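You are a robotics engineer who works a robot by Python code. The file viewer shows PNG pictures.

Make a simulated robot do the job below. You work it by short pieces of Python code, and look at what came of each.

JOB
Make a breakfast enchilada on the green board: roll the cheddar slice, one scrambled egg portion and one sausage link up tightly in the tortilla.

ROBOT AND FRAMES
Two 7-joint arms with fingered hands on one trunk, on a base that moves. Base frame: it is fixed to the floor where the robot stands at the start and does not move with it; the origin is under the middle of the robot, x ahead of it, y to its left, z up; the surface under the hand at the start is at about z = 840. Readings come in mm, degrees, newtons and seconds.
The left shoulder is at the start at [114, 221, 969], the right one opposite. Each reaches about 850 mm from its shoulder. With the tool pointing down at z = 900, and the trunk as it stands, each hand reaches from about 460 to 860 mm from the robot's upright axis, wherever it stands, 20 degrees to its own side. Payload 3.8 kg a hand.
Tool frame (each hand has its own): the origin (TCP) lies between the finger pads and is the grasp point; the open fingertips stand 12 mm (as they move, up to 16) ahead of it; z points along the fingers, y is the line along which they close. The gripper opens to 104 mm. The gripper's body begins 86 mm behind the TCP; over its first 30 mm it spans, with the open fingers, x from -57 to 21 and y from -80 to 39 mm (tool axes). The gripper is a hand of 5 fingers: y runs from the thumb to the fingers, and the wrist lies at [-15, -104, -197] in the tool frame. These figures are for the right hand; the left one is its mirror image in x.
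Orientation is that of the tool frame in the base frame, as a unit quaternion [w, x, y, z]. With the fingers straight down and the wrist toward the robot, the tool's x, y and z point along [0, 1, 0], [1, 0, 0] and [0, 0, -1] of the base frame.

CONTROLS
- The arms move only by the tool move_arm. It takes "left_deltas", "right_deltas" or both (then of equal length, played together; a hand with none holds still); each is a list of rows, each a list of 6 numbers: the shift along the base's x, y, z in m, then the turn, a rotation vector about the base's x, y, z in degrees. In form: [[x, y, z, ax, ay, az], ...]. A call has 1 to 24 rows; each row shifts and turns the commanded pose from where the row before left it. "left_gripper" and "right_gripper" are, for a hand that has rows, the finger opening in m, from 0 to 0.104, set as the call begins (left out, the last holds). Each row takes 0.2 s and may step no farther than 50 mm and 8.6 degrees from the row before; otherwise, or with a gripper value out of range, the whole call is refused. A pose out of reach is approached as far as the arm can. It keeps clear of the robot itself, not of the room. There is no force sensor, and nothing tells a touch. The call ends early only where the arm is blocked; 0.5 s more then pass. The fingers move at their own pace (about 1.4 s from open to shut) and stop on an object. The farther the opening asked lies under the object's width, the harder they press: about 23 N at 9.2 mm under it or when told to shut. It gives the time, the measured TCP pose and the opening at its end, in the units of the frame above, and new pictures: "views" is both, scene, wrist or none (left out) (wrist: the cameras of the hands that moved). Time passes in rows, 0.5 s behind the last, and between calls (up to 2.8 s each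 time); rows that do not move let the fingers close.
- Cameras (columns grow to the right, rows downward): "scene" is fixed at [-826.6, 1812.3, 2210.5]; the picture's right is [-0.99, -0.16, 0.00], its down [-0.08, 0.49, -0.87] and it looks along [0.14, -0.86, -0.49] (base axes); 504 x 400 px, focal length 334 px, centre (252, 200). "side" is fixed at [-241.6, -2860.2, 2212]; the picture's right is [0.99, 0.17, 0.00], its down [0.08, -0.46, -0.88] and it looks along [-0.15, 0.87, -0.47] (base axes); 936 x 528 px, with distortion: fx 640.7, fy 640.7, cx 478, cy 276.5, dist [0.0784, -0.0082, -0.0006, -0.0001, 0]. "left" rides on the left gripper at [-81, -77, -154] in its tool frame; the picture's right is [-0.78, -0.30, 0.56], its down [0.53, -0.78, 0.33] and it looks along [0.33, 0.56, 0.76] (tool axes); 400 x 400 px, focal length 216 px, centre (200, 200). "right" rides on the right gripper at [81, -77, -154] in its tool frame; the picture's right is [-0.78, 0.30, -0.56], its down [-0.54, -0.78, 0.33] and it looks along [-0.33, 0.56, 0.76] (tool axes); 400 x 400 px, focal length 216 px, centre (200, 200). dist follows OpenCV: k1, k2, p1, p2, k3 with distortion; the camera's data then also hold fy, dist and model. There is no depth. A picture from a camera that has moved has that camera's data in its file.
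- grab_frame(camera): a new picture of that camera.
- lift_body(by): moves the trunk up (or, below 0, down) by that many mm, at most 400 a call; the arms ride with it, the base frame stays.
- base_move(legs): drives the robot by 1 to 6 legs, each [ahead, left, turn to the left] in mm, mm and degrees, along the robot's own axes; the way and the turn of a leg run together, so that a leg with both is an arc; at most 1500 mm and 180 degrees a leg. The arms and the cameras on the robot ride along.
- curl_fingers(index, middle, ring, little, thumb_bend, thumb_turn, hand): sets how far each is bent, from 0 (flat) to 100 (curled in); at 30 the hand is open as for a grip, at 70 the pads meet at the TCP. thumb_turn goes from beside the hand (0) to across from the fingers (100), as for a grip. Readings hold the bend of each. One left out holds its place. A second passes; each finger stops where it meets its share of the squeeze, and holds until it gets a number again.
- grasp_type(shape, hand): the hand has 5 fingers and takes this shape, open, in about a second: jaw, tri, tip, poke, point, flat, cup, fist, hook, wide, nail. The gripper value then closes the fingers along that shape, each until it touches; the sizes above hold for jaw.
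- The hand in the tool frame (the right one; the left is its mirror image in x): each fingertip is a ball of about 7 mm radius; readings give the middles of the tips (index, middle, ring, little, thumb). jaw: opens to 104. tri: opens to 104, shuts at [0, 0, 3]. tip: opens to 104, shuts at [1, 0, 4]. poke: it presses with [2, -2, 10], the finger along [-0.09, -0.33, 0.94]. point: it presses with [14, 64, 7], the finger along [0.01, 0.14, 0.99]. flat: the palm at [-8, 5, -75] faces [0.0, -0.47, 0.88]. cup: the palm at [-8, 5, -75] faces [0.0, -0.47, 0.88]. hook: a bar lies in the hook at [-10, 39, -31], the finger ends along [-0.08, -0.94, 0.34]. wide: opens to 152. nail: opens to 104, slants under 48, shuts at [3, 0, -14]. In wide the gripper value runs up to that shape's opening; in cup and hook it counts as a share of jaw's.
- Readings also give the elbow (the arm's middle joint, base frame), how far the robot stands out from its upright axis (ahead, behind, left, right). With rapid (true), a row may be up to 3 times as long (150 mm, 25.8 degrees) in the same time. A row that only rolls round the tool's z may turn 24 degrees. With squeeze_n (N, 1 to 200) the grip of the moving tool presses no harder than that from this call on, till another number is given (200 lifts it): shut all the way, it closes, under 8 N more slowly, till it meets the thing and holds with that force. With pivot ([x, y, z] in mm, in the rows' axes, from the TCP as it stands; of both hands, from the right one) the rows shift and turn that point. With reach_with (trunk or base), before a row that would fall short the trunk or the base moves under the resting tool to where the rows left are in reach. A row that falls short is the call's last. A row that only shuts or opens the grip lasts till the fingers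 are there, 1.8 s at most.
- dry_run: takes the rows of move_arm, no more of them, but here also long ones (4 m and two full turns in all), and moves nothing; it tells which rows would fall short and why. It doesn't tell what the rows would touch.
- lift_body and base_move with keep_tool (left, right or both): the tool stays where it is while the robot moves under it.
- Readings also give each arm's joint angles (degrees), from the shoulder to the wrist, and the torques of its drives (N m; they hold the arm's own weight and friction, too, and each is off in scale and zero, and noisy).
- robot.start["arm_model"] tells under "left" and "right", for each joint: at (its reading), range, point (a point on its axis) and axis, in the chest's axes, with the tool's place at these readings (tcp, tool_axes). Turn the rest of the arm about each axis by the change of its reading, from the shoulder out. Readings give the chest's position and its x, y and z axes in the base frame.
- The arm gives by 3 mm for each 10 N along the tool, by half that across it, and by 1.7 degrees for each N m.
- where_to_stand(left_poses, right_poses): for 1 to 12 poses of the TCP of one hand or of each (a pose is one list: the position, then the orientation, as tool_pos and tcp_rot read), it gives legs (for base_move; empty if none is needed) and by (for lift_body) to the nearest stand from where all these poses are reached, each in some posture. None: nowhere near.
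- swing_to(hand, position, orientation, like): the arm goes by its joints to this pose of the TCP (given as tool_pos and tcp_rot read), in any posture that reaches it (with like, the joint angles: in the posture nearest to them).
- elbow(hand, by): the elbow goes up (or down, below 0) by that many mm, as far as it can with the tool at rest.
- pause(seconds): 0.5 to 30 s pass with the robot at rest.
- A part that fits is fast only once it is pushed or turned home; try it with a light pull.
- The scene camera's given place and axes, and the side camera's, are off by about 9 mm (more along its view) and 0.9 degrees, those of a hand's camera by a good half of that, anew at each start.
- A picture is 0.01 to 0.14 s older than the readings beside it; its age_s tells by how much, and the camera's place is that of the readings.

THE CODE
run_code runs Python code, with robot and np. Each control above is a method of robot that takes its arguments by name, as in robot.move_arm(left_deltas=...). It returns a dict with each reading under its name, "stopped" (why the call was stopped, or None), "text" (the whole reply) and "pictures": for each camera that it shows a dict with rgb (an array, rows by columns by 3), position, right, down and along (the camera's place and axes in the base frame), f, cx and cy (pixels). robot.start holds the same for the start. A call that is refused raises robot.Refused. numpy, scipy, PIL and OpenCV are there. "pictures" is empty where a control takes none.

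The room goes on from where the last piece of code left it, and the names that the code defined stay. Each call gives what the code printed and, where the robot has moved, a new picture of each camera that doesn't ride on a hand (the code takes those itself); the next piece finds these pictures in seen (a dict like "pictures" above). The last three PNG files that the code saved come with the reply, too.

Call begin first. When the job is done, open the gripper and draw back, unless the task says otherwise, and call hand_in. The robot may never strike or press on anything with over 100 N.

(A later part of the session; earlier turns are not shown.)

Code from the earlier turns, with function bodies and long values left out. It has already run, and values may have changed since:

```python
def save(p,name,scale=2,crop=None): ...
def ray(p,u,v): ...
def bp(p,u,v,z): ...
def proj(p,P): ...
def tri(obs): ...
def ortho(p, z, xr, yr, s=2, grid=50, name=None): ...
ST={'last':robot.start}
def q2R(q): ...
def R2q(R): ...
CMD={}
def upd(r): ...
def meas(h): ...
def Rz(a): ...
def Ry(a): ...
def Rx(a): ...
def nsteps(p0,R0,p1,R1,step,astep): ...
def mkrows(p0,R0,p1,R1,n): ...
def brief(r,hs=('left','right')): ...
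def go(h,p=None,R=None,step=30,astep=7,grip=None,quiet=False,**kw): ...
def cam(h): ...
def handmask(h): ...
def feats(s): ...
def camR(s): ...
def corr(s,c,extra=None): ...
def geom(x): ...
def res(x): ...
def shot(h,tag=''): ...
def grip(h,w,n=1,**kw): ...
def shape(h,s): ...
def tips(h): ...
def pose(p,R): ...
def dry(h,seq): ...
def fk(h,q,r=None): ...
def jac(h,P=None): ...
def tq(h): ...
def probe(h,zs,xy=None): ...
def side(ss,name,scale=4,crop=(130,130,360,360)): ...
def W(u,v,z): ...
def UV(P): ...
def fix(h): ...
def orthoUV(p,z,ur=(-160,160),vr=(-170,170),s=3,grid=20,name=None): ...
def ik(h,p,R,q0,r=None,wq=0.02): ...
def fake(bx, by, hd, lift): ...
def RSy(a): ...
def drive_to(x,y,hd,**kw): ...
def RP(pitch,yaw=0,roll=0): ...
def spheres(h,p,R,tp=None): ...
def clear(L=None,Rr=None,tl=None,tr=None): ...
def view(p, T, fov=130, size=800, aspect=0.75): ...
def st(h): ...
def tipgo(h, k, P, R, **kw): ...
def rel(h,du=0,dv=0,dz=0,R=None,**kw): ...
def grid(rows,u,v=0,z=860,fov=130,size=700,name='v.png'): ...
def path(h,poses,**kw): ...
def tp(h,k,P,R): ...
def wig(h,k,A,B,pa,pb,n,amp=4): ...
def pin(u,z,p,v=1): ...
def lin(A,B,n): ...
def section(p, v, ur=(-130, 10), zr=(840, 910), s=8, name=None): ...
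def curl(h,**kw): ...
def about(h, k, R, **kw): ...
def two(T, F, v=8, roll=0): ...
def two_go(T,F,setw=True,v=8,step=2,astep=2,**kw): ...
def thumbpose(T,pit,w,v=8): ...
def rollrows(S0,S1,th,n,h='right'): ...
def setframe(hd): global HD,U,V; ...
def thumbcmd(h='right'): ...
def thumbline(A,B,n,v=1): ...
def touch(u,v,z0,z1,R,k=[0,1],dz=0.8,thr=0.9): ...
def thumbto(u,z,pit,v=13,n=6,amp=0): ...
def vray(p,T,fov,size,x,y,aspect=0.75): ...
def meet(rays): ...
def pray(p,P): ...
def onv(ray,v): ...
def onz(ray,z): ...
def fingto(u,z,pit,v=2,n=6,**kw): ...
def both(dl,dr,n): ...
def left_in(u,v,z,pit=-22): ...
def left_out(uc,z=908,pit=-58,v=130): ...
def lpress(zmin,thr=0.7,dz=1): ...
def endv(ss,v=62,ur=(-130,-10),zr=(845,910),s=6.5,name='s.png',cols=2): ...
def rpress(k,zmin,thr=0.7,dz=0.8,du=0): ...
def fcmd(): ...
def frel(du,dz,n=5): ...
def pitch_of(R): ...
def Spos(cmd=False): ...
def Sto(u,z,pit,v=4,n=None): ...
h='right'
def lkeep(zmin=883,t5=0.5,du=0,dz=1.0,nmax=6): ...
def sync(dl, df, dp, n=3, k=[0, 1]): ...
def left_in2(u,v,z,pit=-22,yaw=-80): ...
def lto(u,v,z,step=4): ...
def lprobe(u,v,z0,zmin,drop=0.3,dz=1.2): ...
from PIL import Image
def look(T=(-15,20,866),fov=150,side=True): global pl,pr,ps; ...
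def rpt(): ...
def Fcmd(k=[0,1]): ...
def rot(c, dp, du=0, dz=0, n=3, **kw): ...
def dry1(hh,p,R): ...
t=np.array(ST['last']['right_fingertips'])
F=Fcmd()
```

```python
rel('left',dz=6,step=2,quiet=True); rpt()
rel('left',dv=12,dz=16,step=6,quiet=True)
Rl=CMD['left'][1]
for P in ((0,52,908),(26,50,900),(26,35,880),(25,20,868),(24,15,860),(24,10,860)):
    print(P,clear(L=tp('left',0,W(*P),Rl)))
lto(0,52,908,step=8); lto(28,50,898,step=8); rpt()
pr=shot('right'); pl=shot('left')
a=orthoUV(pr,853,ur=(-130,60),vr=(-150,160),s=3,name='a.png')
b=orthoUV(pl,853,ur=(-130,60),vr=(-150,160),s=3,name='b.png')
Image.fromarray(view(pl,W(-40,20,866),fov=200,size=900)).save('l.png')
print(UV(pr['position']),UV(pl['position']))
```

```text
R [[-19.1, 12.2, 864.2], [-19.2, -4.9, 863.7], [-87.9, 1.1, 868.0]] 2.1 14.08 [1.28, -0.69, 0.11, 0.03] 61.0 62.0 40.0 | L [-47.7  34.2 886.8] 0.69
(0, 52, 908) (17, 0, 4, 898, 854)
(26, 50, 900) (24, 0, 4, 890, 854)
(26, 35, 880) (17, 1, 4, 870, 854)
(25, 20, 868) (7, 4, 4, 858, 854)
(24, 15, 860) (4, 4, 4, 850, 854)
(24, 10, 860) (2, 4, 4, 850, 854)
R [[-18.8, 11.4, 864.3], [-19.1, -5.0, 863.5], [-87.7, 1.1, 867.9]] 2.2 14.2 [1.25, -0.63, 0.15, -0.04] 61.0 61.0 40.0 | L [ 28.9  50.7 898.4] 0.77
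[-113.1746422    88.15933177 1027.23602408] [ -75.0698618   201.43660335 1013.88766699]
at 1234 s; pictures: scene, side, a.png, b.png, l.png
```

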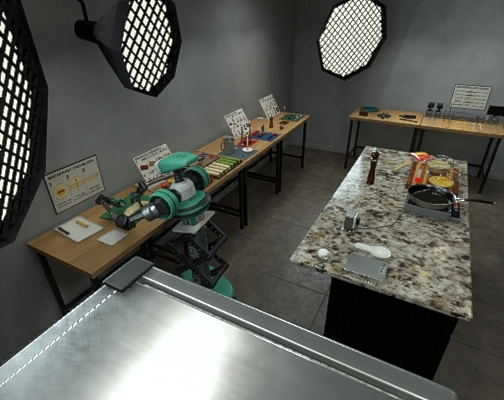

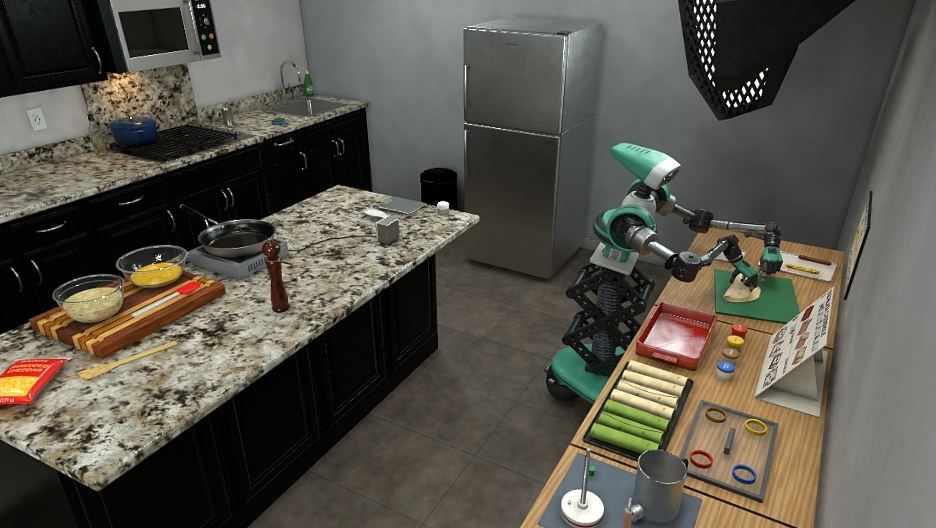

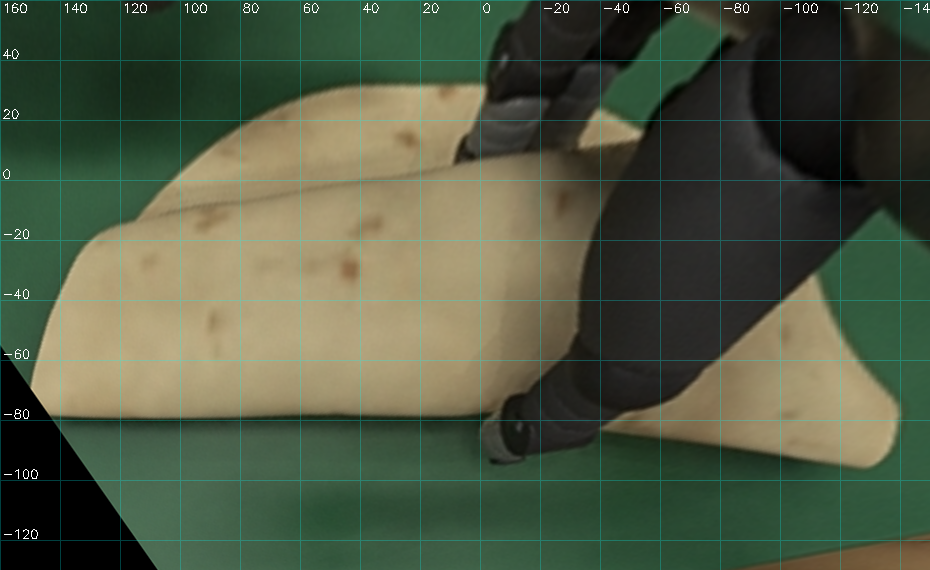

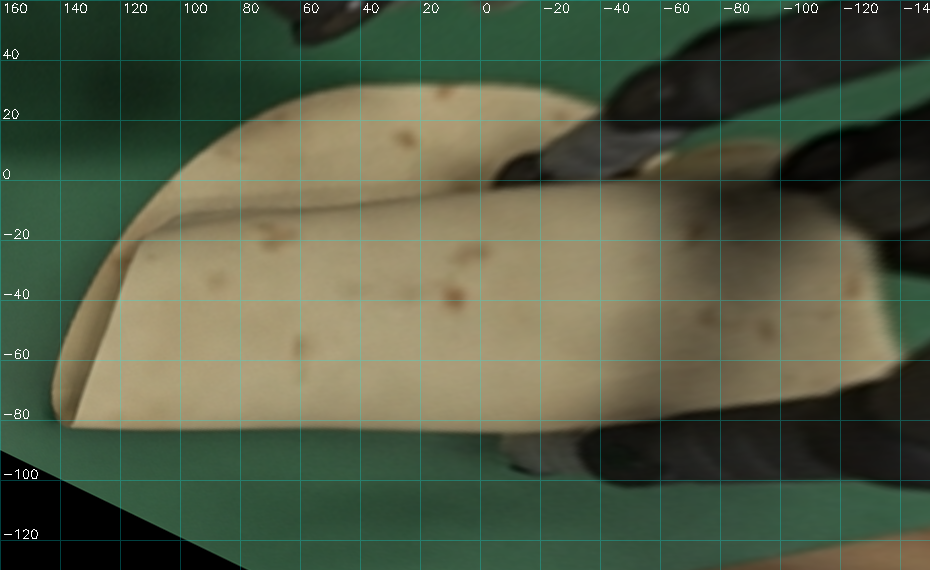

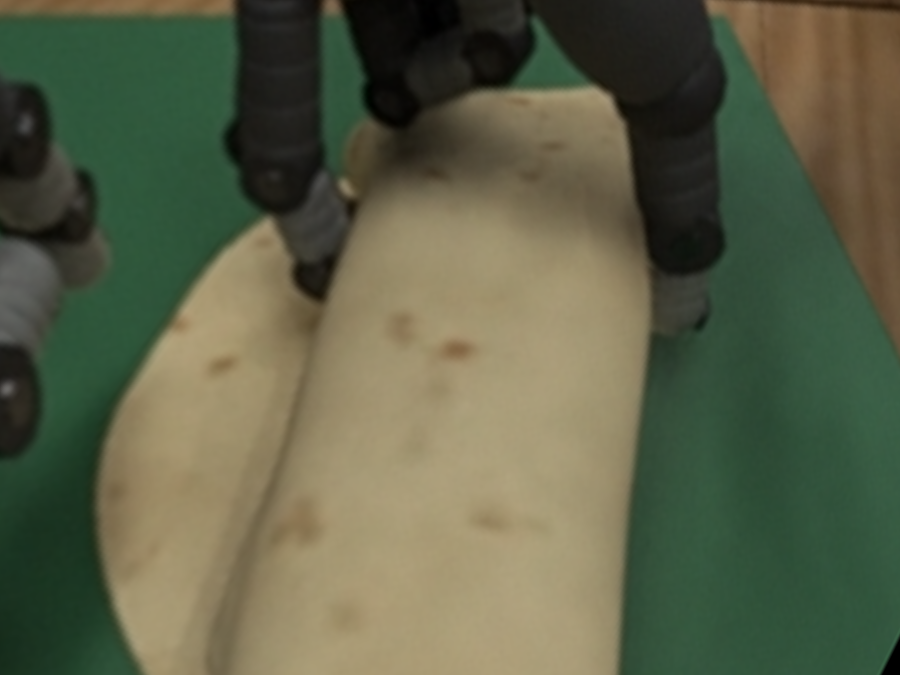

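```python
lto(26,35,880,step=6); lto(25,16,867,step=5); lto(24,13,864,step=3)
lkeep(zmin=857,t5=0.0,dz=1.5,nmax=10)
rpt(); print(clear())
look(T=(-35,10,866))
```

```text
[([25.9, 12.4, 862.7], 15.73, 0.81), ([24.5, 12.0, 860.7], 15.73, 0.84), ([24.3, 12.1, 860.7], 15.7, 0.84), ([24.1, 10.3, 859.8], 15.1, 0.79), ([24.2, 10.6, 860.1], 14.23, 0.5), ([23.6, 10.8, 859.4], 13.28, 0.25), ([24.3, 10.0, 860.9], 13.68, -0.09)]
R [[-19.1, 11.4, 864.5], [-19.4, -5.0, 863.6], [-87.8, 0.7, 867.6]] 2.1 14.33 [1.6, -0.51, 0.12, 0.01] 61.0 61.0 40.0 | L [ 24.3  10.  860.9] -0.09
(3, 4, 4, 848, 854)
at 1242 s; pictures: scene, side, r.png, l.png, s.png
```

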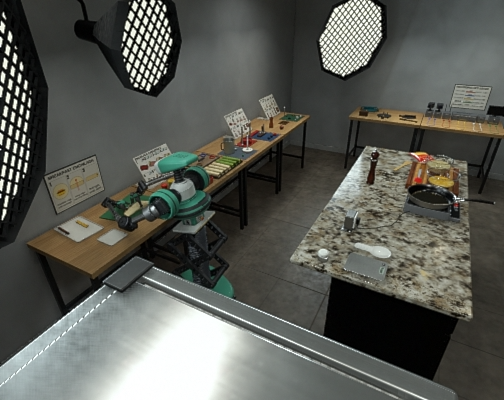

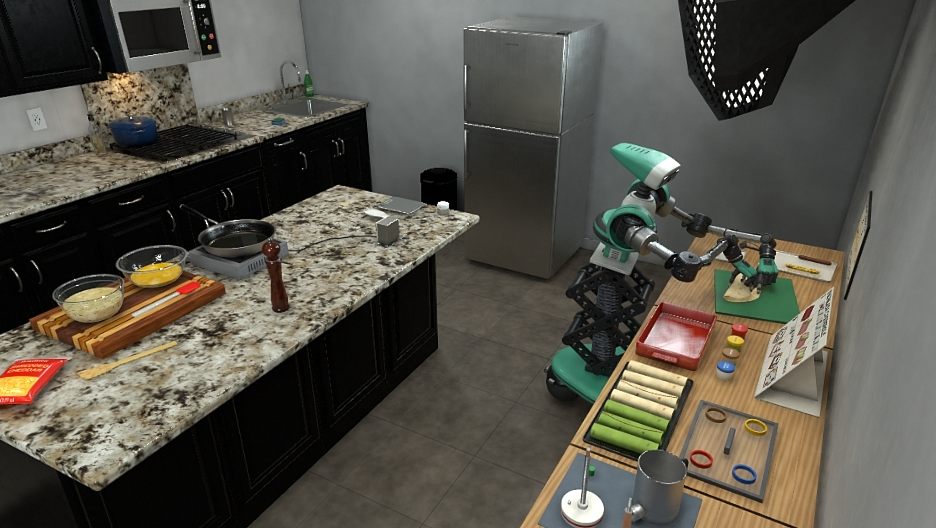

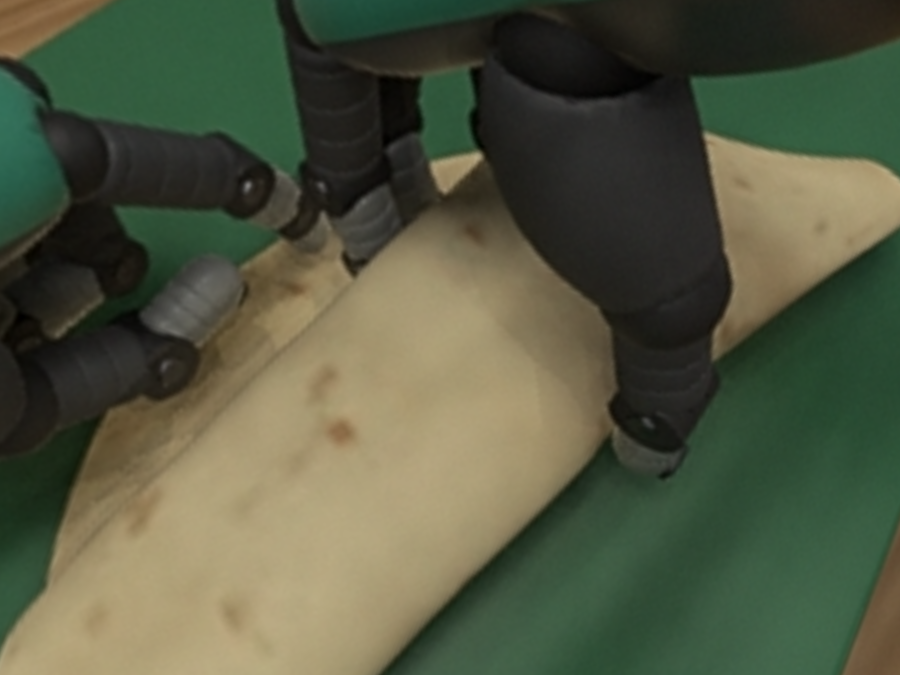

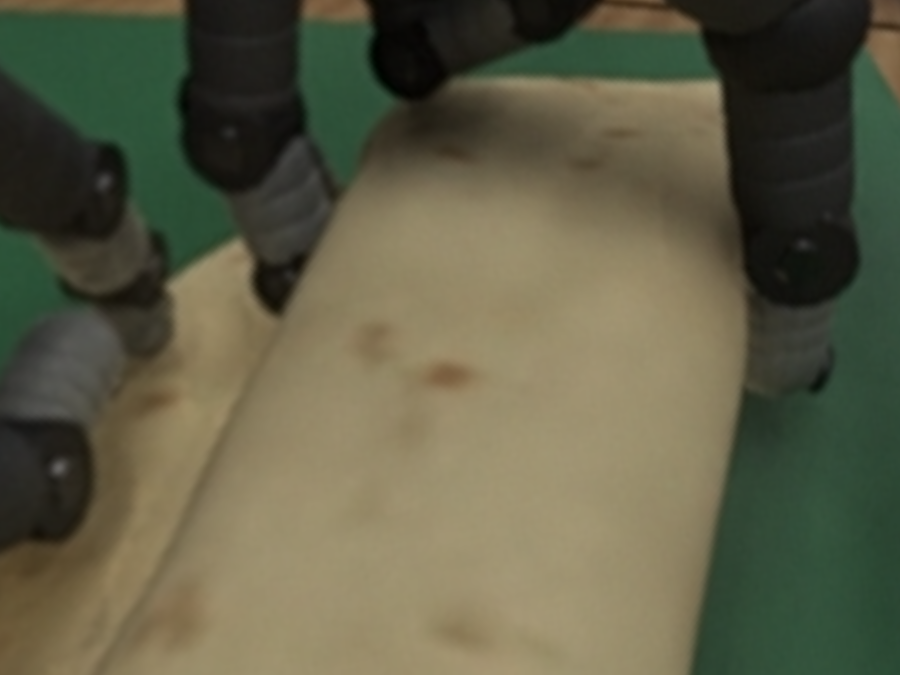

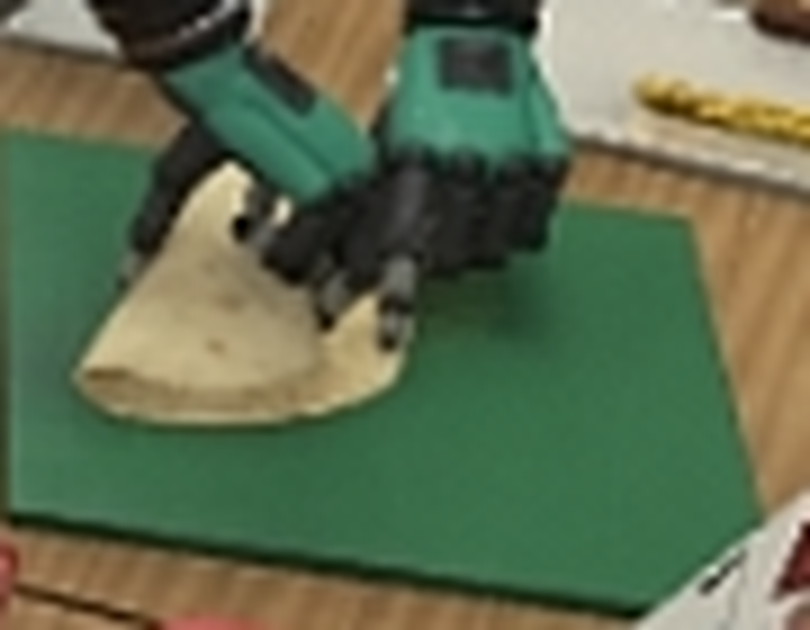

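```python
t0=ST['last']['right_joint torques'][4]
for i in range(5):
    rel(h,du=-2,step=2,quiet=True); rpt()
    if ST['last']['right_joint torques'][4]-t0>0.3: break
curl(h,thumb_bend=35); rpt()
look(T=(-40,10,866))
```

```text
R [[-20.2, 12.0, 862.6], [-20.6, -5.2, 863.9], [-89.0, 0.6, 867.9]] 2.1 13.92 [1.76, -0.38, 0.02, 0.02] 60.0 61.0 40.0 | L [ 24.7  10.  861. ] -0.15
R [[-23.9, 12.7, 863.9], [-24.3, -4.5, 865.2], [-92.7, 1.2, 869.2]] 2.1 13.46 [1.83, -0.46, 0.02, 0.03] 60.0 61.0 40.0 | L [ 25.    9.5 859.3] -0.33
R [[-23.5, 11.5, 862.6], [-23.9, -5.7, 863.9], [-92.2, 1.9, 868.3]] 2.1 13.38 [1.95, -0.54, -0.08, 0.02] 60.0 61.0 40.0 | L [ 22.6  10.6 861.9] -0.42
R [[-25.5, 12.4, 862.1], [-25.9, -4.8, 863.4], [-94.2, 2.8, 867.8]] 2.1 13.63 [2.15, -0.35, 0.07, 0.0] 60.0 61.0 41.0 | L [ 23.1  11.6 859.2] -0.4
R [[-29.0, 10.0, 861.8], [-29.4, -7.2, 863.1], [-97.7, 0.4, 867.5]] 2.1 14.18 [2.29, -0.5, 0.04, 0.02] 60.0 61.0 41.0 | L [ 25.1  11.1 859.3] -0.49
R [[-29.4, 8.8, 863.9], [-29.2, -7.0, 863.6], [-101.6, -0.5, 868.6]] 2.1 13.82 [1.99, -0.29, -0.01, -0.01] 61.0 62.0 34.0 | L [ 24.1  10.  860.2] -0.46
at 1246 s; pictures: scene, side, r.png, l.png, s.png
```

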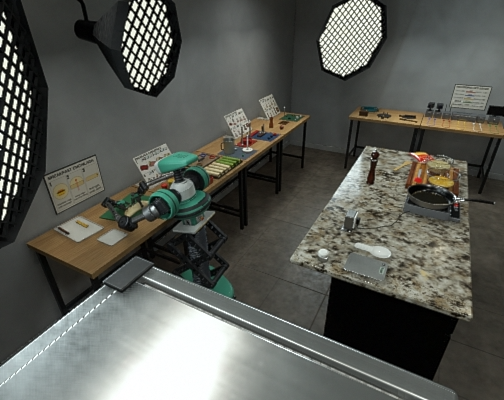

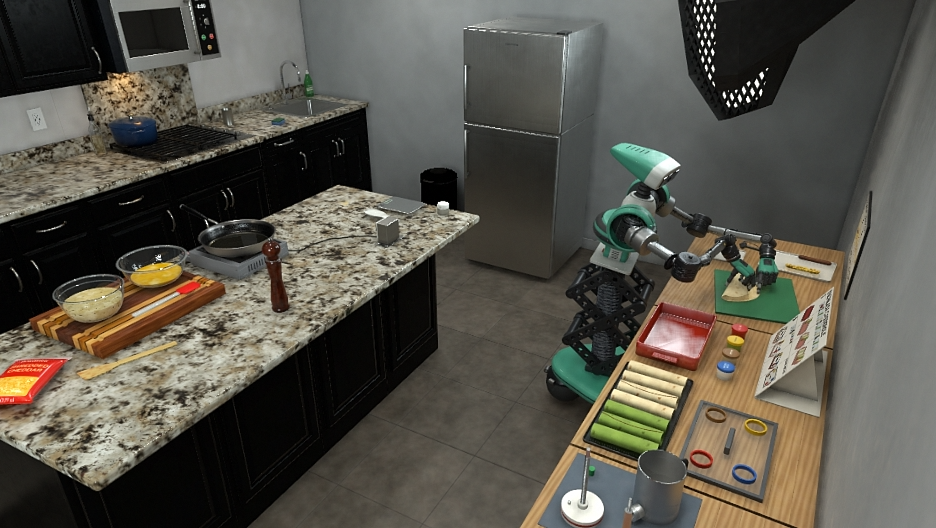

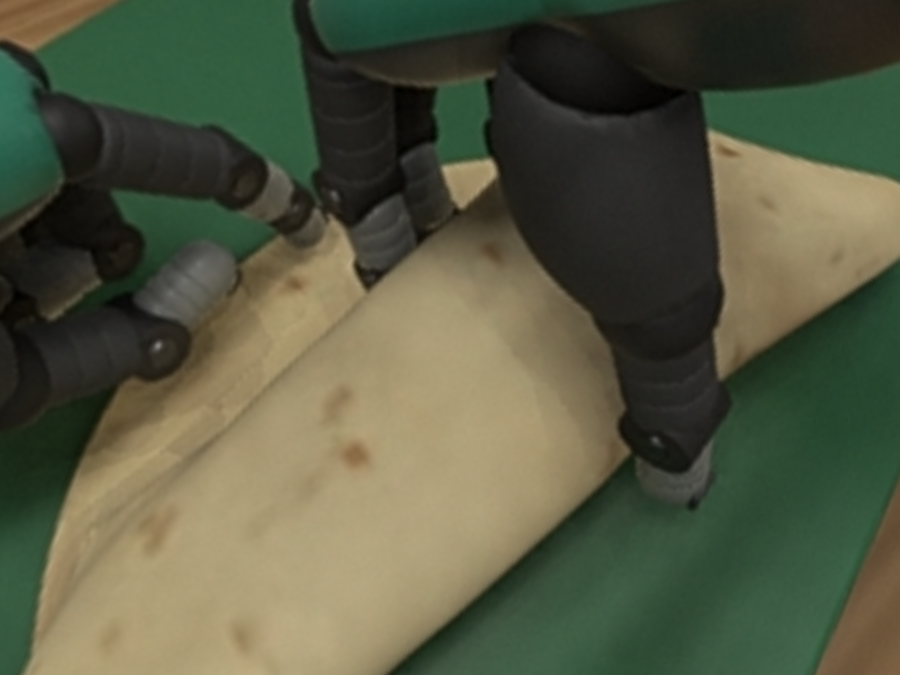

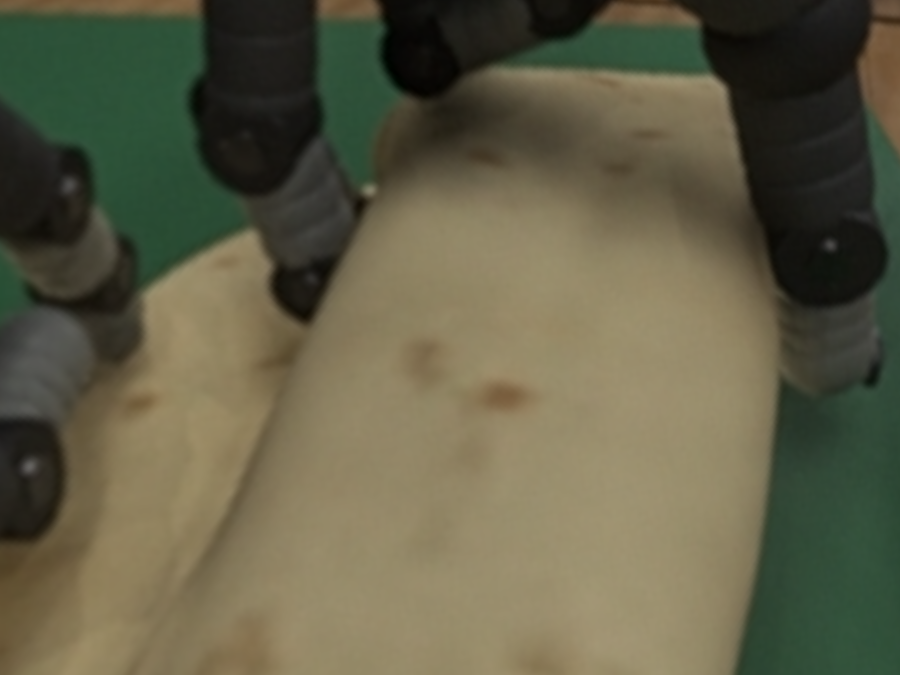

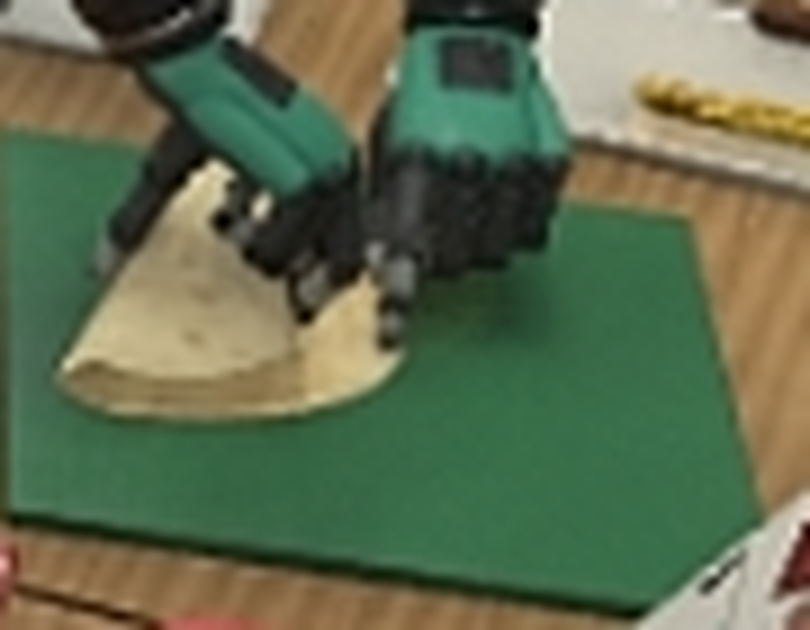

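```python
curl(h,thumb_bend=29); rpt()
for i in range(5):
    rel(h,du=-2,step=2,quiet=True); rpt()
    if ST['last']['right_joint torques'][4]>-0.02: break
look(T=(-50,10,866))
```

```text
R [[-31.6, 10.1, 863.1], [-32.5, -7.0, 863.1], [-109.2, -1.8, 870.3]] 2.1 14.14 [1.74, -0.69, 0.06, 0.0] 62.0 63.0 33.0 | L [ 24.    9.9 860.1] -0.4
R [[-33.7, 11.2, 866.1], [-34.0, -5.8, 865.4], [-110.8, -0.7, 872.4]] 2.0 13.89 [1.59, -0.69, -0.03, 0.02] 63.0 63.0 34.0 | L [ 23.9   9.9 860.2] -0.42
R [[-34.8, 10.6, 864.8], [-35.8, -6.2, 864.5], [-112.5, -1.1, 871.5]] 2.0 13.63 [1.61, -0.52, -0.02, 0.01] 63.0 63.0 34.0 | L [ 24.    9.9 860.1] -0.41
R [[-35.6, 10.2, 863.9], [-36.6, -6.6, 863.6], [-113.3, -1.5, 870.6]] 2.0 13.03 [1.93, -0.32, 0.04, 0.0] 63.0 63.0 34.0 | L [ 22.8  10.6 858.7] -0.33
R [[-38.0, 10.9, 863.4], [-39.1, -5.8, 863.1], [-115.8, -0.8, 870.1]] 2.0 12.99 [2.48, -0.18, -0.01, -0.01] 62.0 63.0 34.0 | L [ 23.3  10.6 859.5] -0.44
R [[-42.1, 10.4, 862.8], [-43.1, -6.3, 862.5], [-119.8, -1.2, 869.7]] 2.2 13.17 [2.28, -0.02, -0.07, -0.03] 62.0 63.0 34.0 | L [ 23.3  10.7 859.5] -0.48
at 1251 s; pictures: scene, side, r.png, l.png, s.png
```

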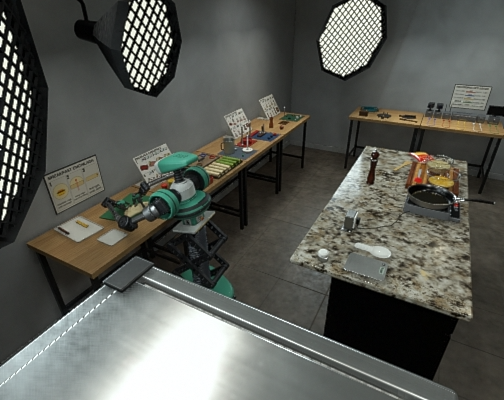

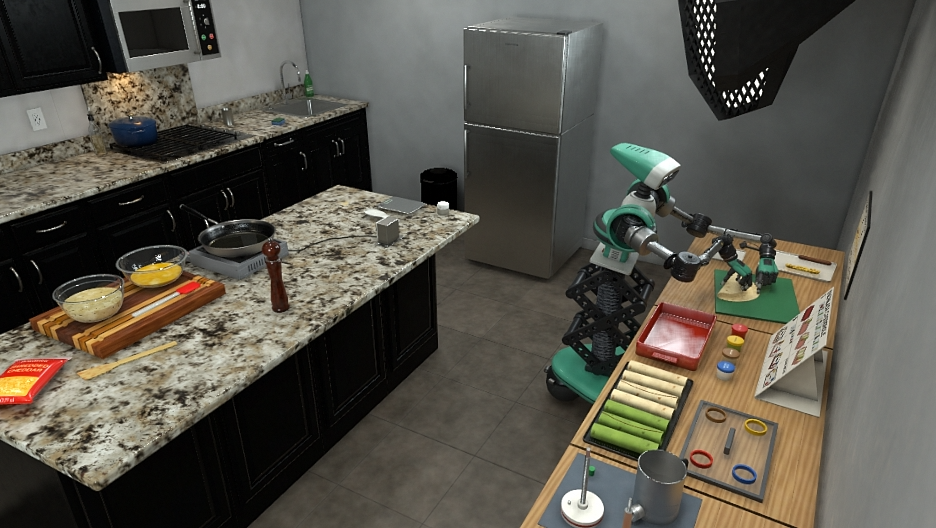

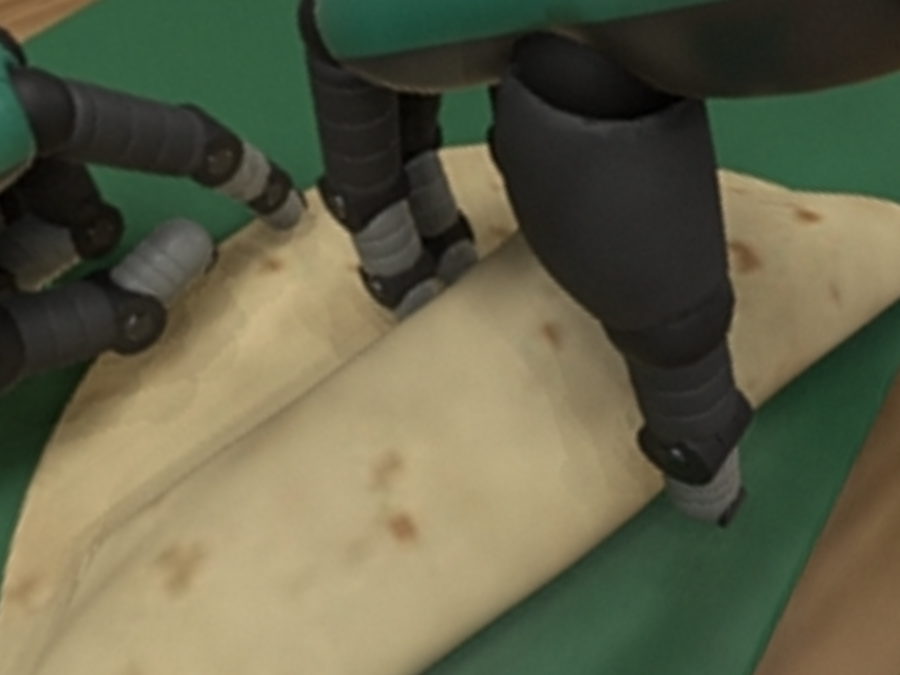

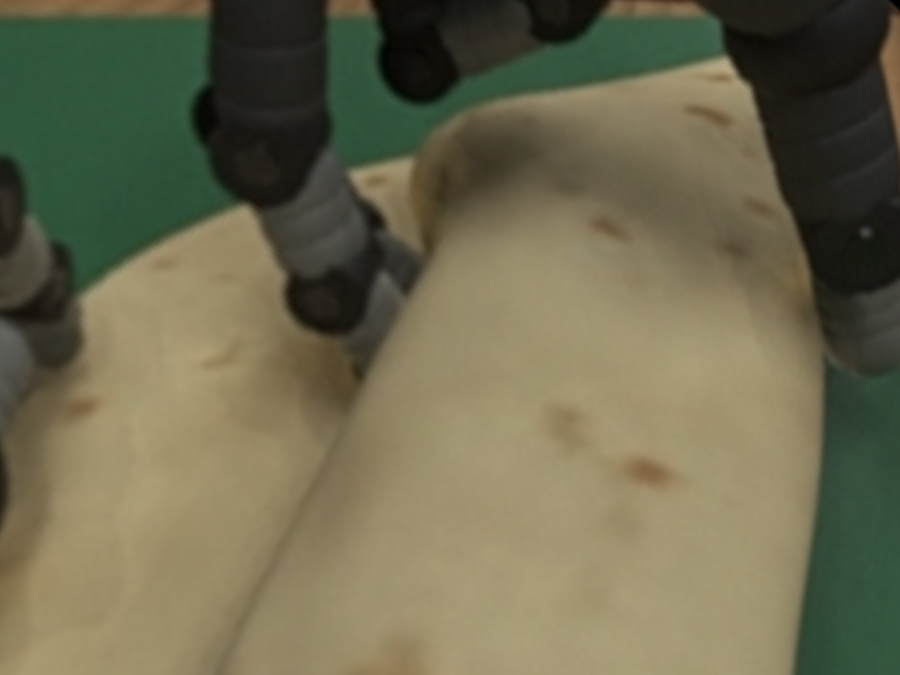

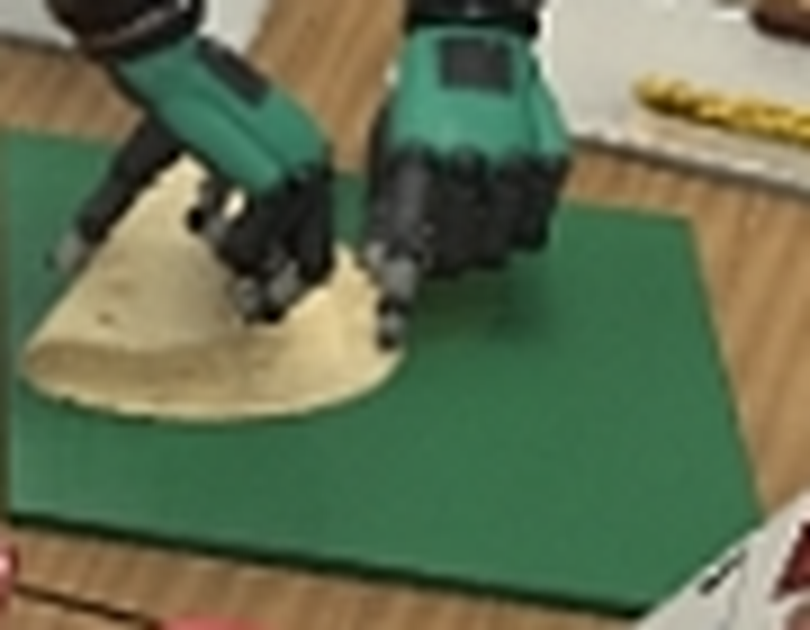

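```python
for b in (34,39):
    curl(h,thumb_bend=b); rpt()
rel(h,du=3,step=1.5,quiet=True); rpt()
rel('left',du=1,dz=8,step=3,quiet=True); rpt()
Rl=CMD['left'][1]
for P in ((24,30,875),(15,50,900),(-20,52,906),(-58,45,904),(-60,34,895),(-60,34,885)):
    print(P,clear(L=tp('left',0,W(*P),Rl)))
lto(24,30,876,step=6); lto(15,50,900,step=7); lto(-20,52,906,step=8)
look(T=(-65,10,866))
a=orthoUV(pl,866,ur=(-140,50),vr=(-150,160),s=3,name='r.png'); print(UV(pl['position']))
```

```text
R [[-41.4, 10.4, 863.4], [-42.5, -7.2, 863.0], [-116.3, -1.5, 868.9]] 2.2 13.59 [1.59, -0.38, 0.09, 0.04] 61.0 62.0 35.0 | L [ 23.2  10.6 859.5] -0.36
R [[-40.2, 10.5, 863.3], [-41.2, -7.2, 862.3], [-115.6, -0.1, 868.6]] 1.9 13.82 [1.49, -0.48, 0.06, 0.0] 61.0 62.0 36.0 | L [ 24.   10.7 860.4] -0.46
R [[-38.0, 10.6, 864.6], [-38.2, -5.8, 865.1], [-112.9, 0.3, 870.8]] 2.0 13.68 [1.37, -0.74, 0.09, 0.01] 61.0 62.0 35.0 | L [ 23.3  10.4 859.4] -0.32
R [[-37.8, 10.5, 864.7], [-38.0, -5.9, 865.2], [-111.2, 0.1, 870.2]] 2.0 13.86 [0.76, -0.63, 0.06, 0.02] 61.0 62.0 35.0 | L [ 24.8  16.4 860.1] 0.77
(24, 30, 875) (26, 2, 4, 865, 854)
(15, 50, 900) (28, 0, 4, 890, 854)
(-20, 52, 906) (17, 0, 4, 896, 854)
(-58, 45, 904) (16, 4, 40, 894, 854)
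(-60, 34, 895) (11, 4, 40, 885, 854)
(-60, 34, 885) (15, 4, 36, 875, 854)
[-124.29795345  206.04177707 1019.38315667]
at 1260 s; pictures: scene, side, l.png, s.png, r.png
```

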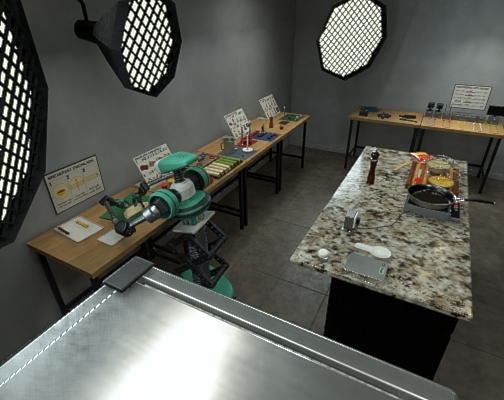

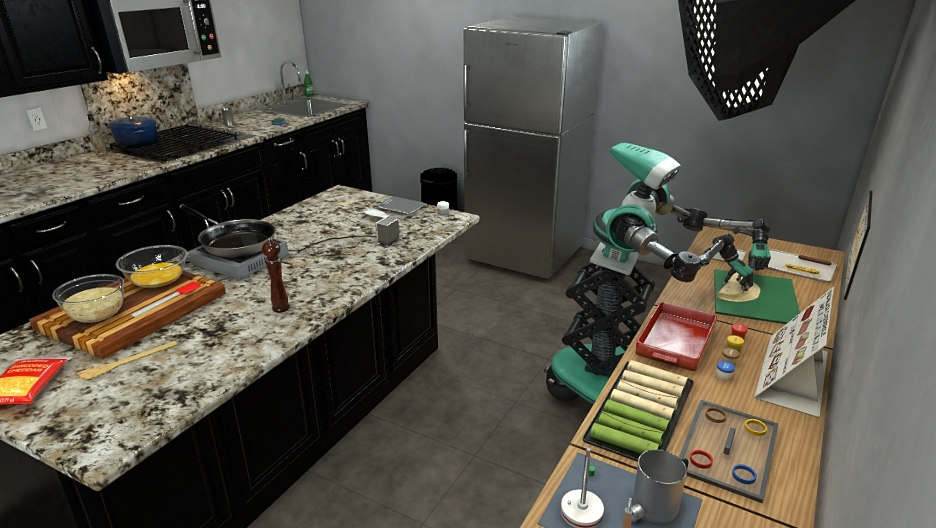

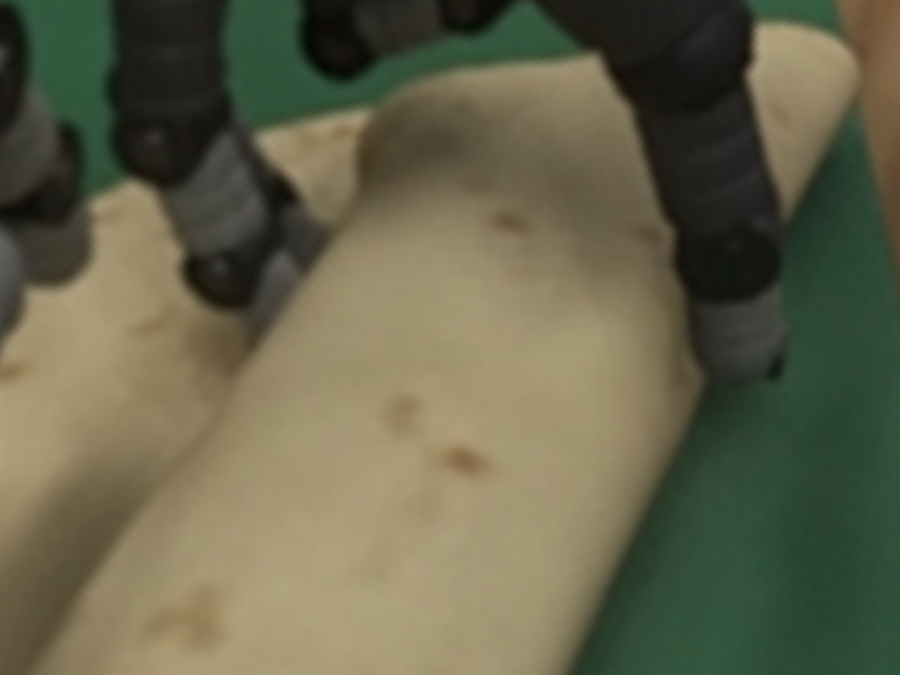

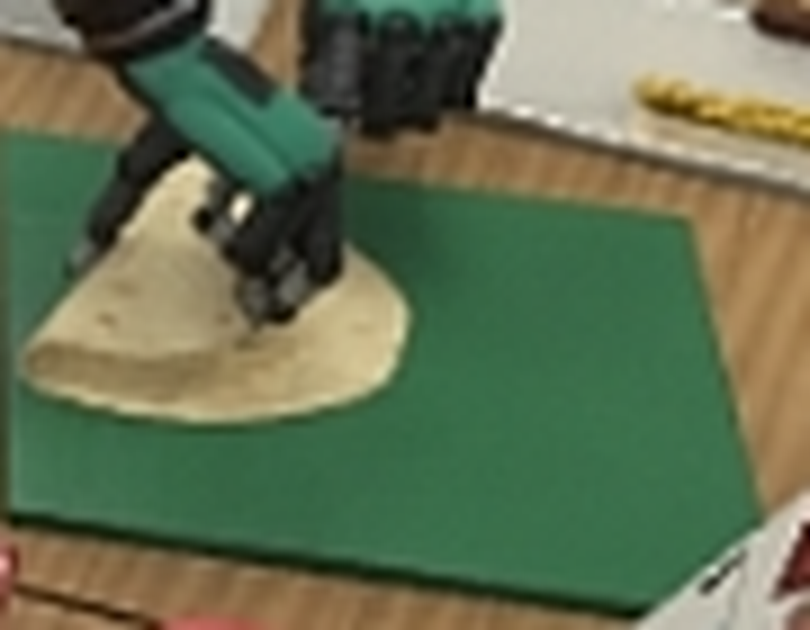

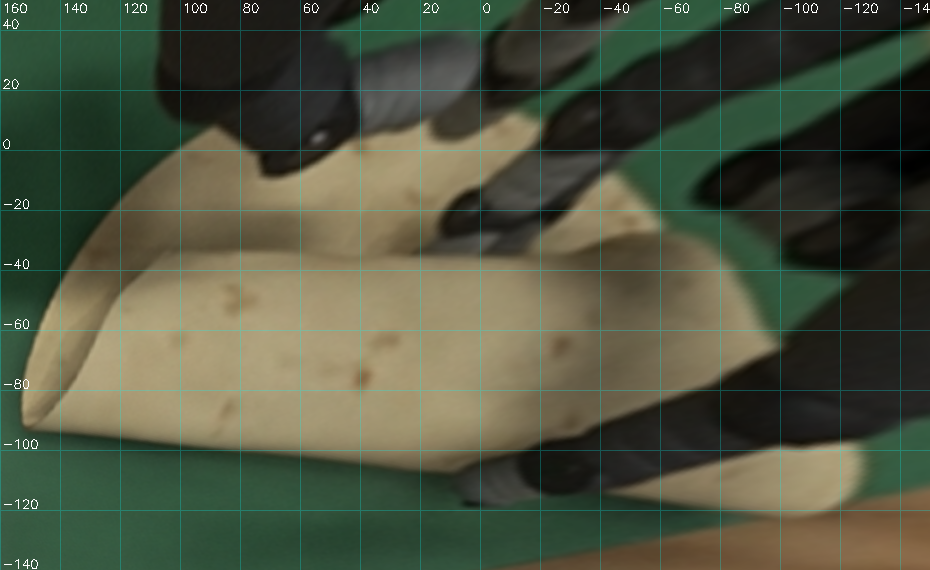

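```python
rel(h,du=12,step=2,quiet=True); rpt()
F=UV(tips(h))[[0,1]].mean(0)
rot((F[0]-20,866.5),7,du=1.5,n=3)
F=UV(tips(h))[[0,1]].mean(0); uS=F[0]-19; print(uS)
lto(uS,44,903,step=8)
P=lprobe(uS,34,894,882,drop=0.4,dz=1.5)
rpt()
look(T=(-55,10,866))
```

```text
R [[-23.6, 11.5, 863.2], [-25.3, -5.6, 863.4], [-99.1, 1.8, 869.8]] 2.2 14.25 [0.68, -0.87, -0.04, 0.0] 61.0 62.0 36.0 | L [-20.1  52.1 903.3] 0.78
R [[-23.3, 9.8, 861.3], [-24.8, -6.6, 862.0], [-97.5, 0.1, 876.6]] 8.8 14.81 [1.17, -0.38, 0.07, -0.01] 61.0 62.0 36.0 | L [-20.   51.9 903.3] 0.8
-43.035710208713056
-43.035710208713056 [(-43.3, 893.0, 0.06), (-44.0, 891.4, -0.01), (-41.7, 889.3, 0.01), (-42.6, 887.9, 0.08), (-42.9, 887.5, 0.1), (-43.8, 887.0, 0.09), (-43.9, 886.8, 0.23), (-43.7, 885.8, 0.5)]
R [[-24.9, 10.9, 861.7], [-25.8, -6.6, 861.8], [-97.0, -0.0, 874.8]] 9.0 14.45 [1.48, -0.43, 0.11, -0.01] 62.0 63.0 35.0 | L [-43.7  34.4 885.8] 0.24
at 1272 s; pictures: scene, side, r.png, l.png, s.png
```

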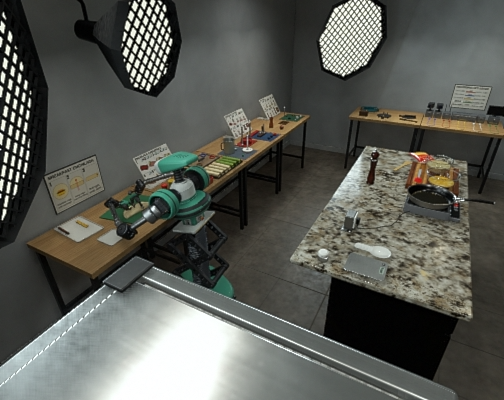

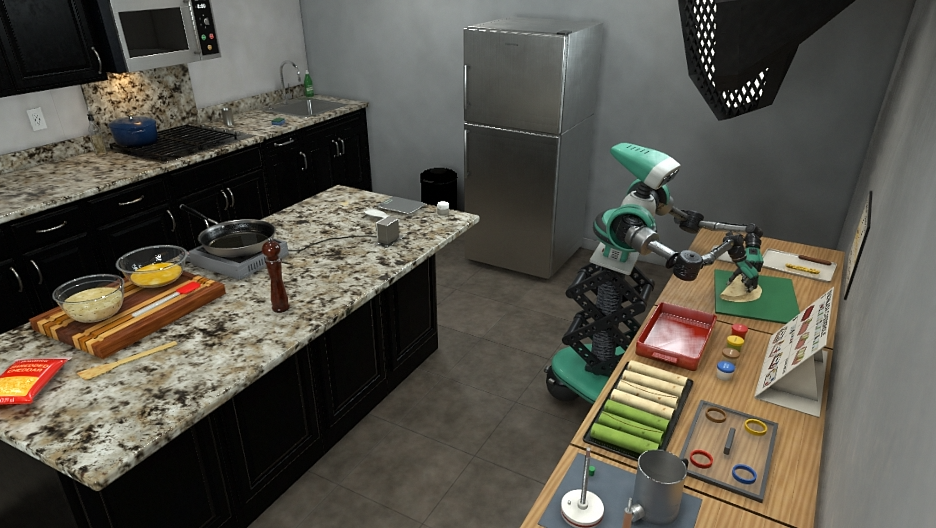

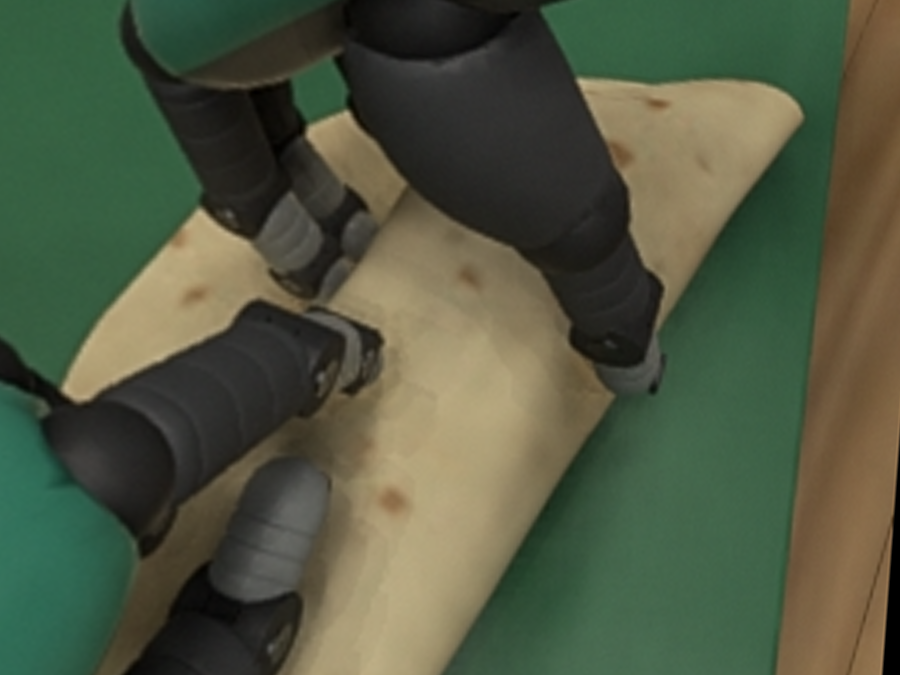

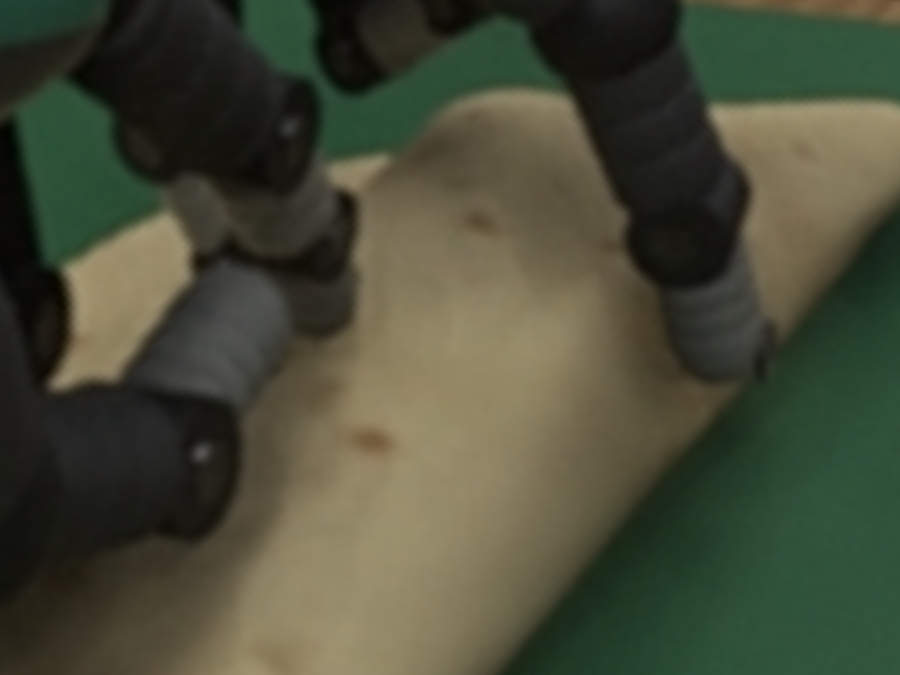

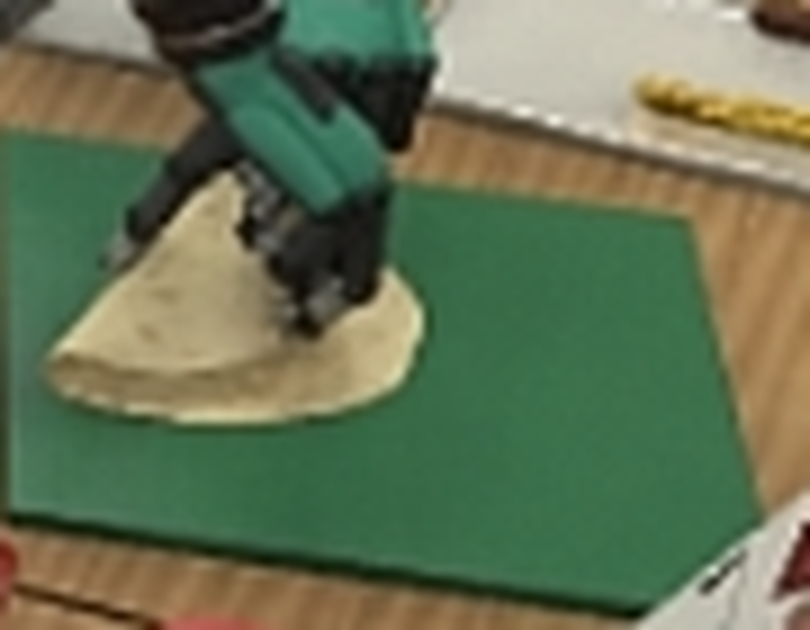

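```python
upd(robot.move_arm(right_deltas=[[0,0,0,0,0,0]],squeeze_n=12))
curl(h,thumb_bend=18); rpt()
F=Fcmd(); print(F)
way=[(2,1,7),(4,3,4),(5.5,6,0),(6,10,-4),(5.5,14,-8),(4.5,18,-12),(3,21,-14)]
ps_=[tp(h,[0,1],W(F[0]+a,F[1],F[2]+b),RP(p_,-2)) for a,b,p_ in way]
t=np.array(ST['last']['right_fingertips'])
for x in ps_: print(clear(Rr=x),np.round(UV(x[0]+x[1].apply(t[4])),1))
path(h,ps_); rpt()
look(T=(-55,10,866))
```

```text
R [[-25.4, 11.1, 861.7], [-25.8, -6.3, 861.8], [-106.1, -1.9, 879.9]] 9.0 14.5 [1.56, -0.23, -0.01, -0.02] 62.0 63.0 26.0 | L [-43.9  34.2 885.7] -0.02
[-27.20172643   3.03937265 862.23871594]
(12, 4, 36, 873, 853) [-106.3   -0.   878.7]
(13, 4, 36, 873, 855) [-105.    -0.   876.4]
(13, 0, 0, 873, 858) [-104.1    0.   873.7]
(11, 0, 0, 873, 861) [-103.8    0.   871.9]
(10, 0, 0, 873, 859) [-104.1    0.   870.2]
(9, 0, 0, 873, 857) [-104.4   -0.   868.5]
(7, 0, 0, 873, 858) [-105.5   -0.   868.6]
R [[-22.7, 10.4, 882.0], [-23.6, -5.5, 882.0], [-106.3, -0.0, 867.7]] -14.2 13.09 [1.66, -0.95, -0.15, 0.05] 63.0 63.0 19.0 | L [-43.9  33.9 885.5] 0.01
at 1276 s; pictures: scene, side, r.png, l.png, s.png
```

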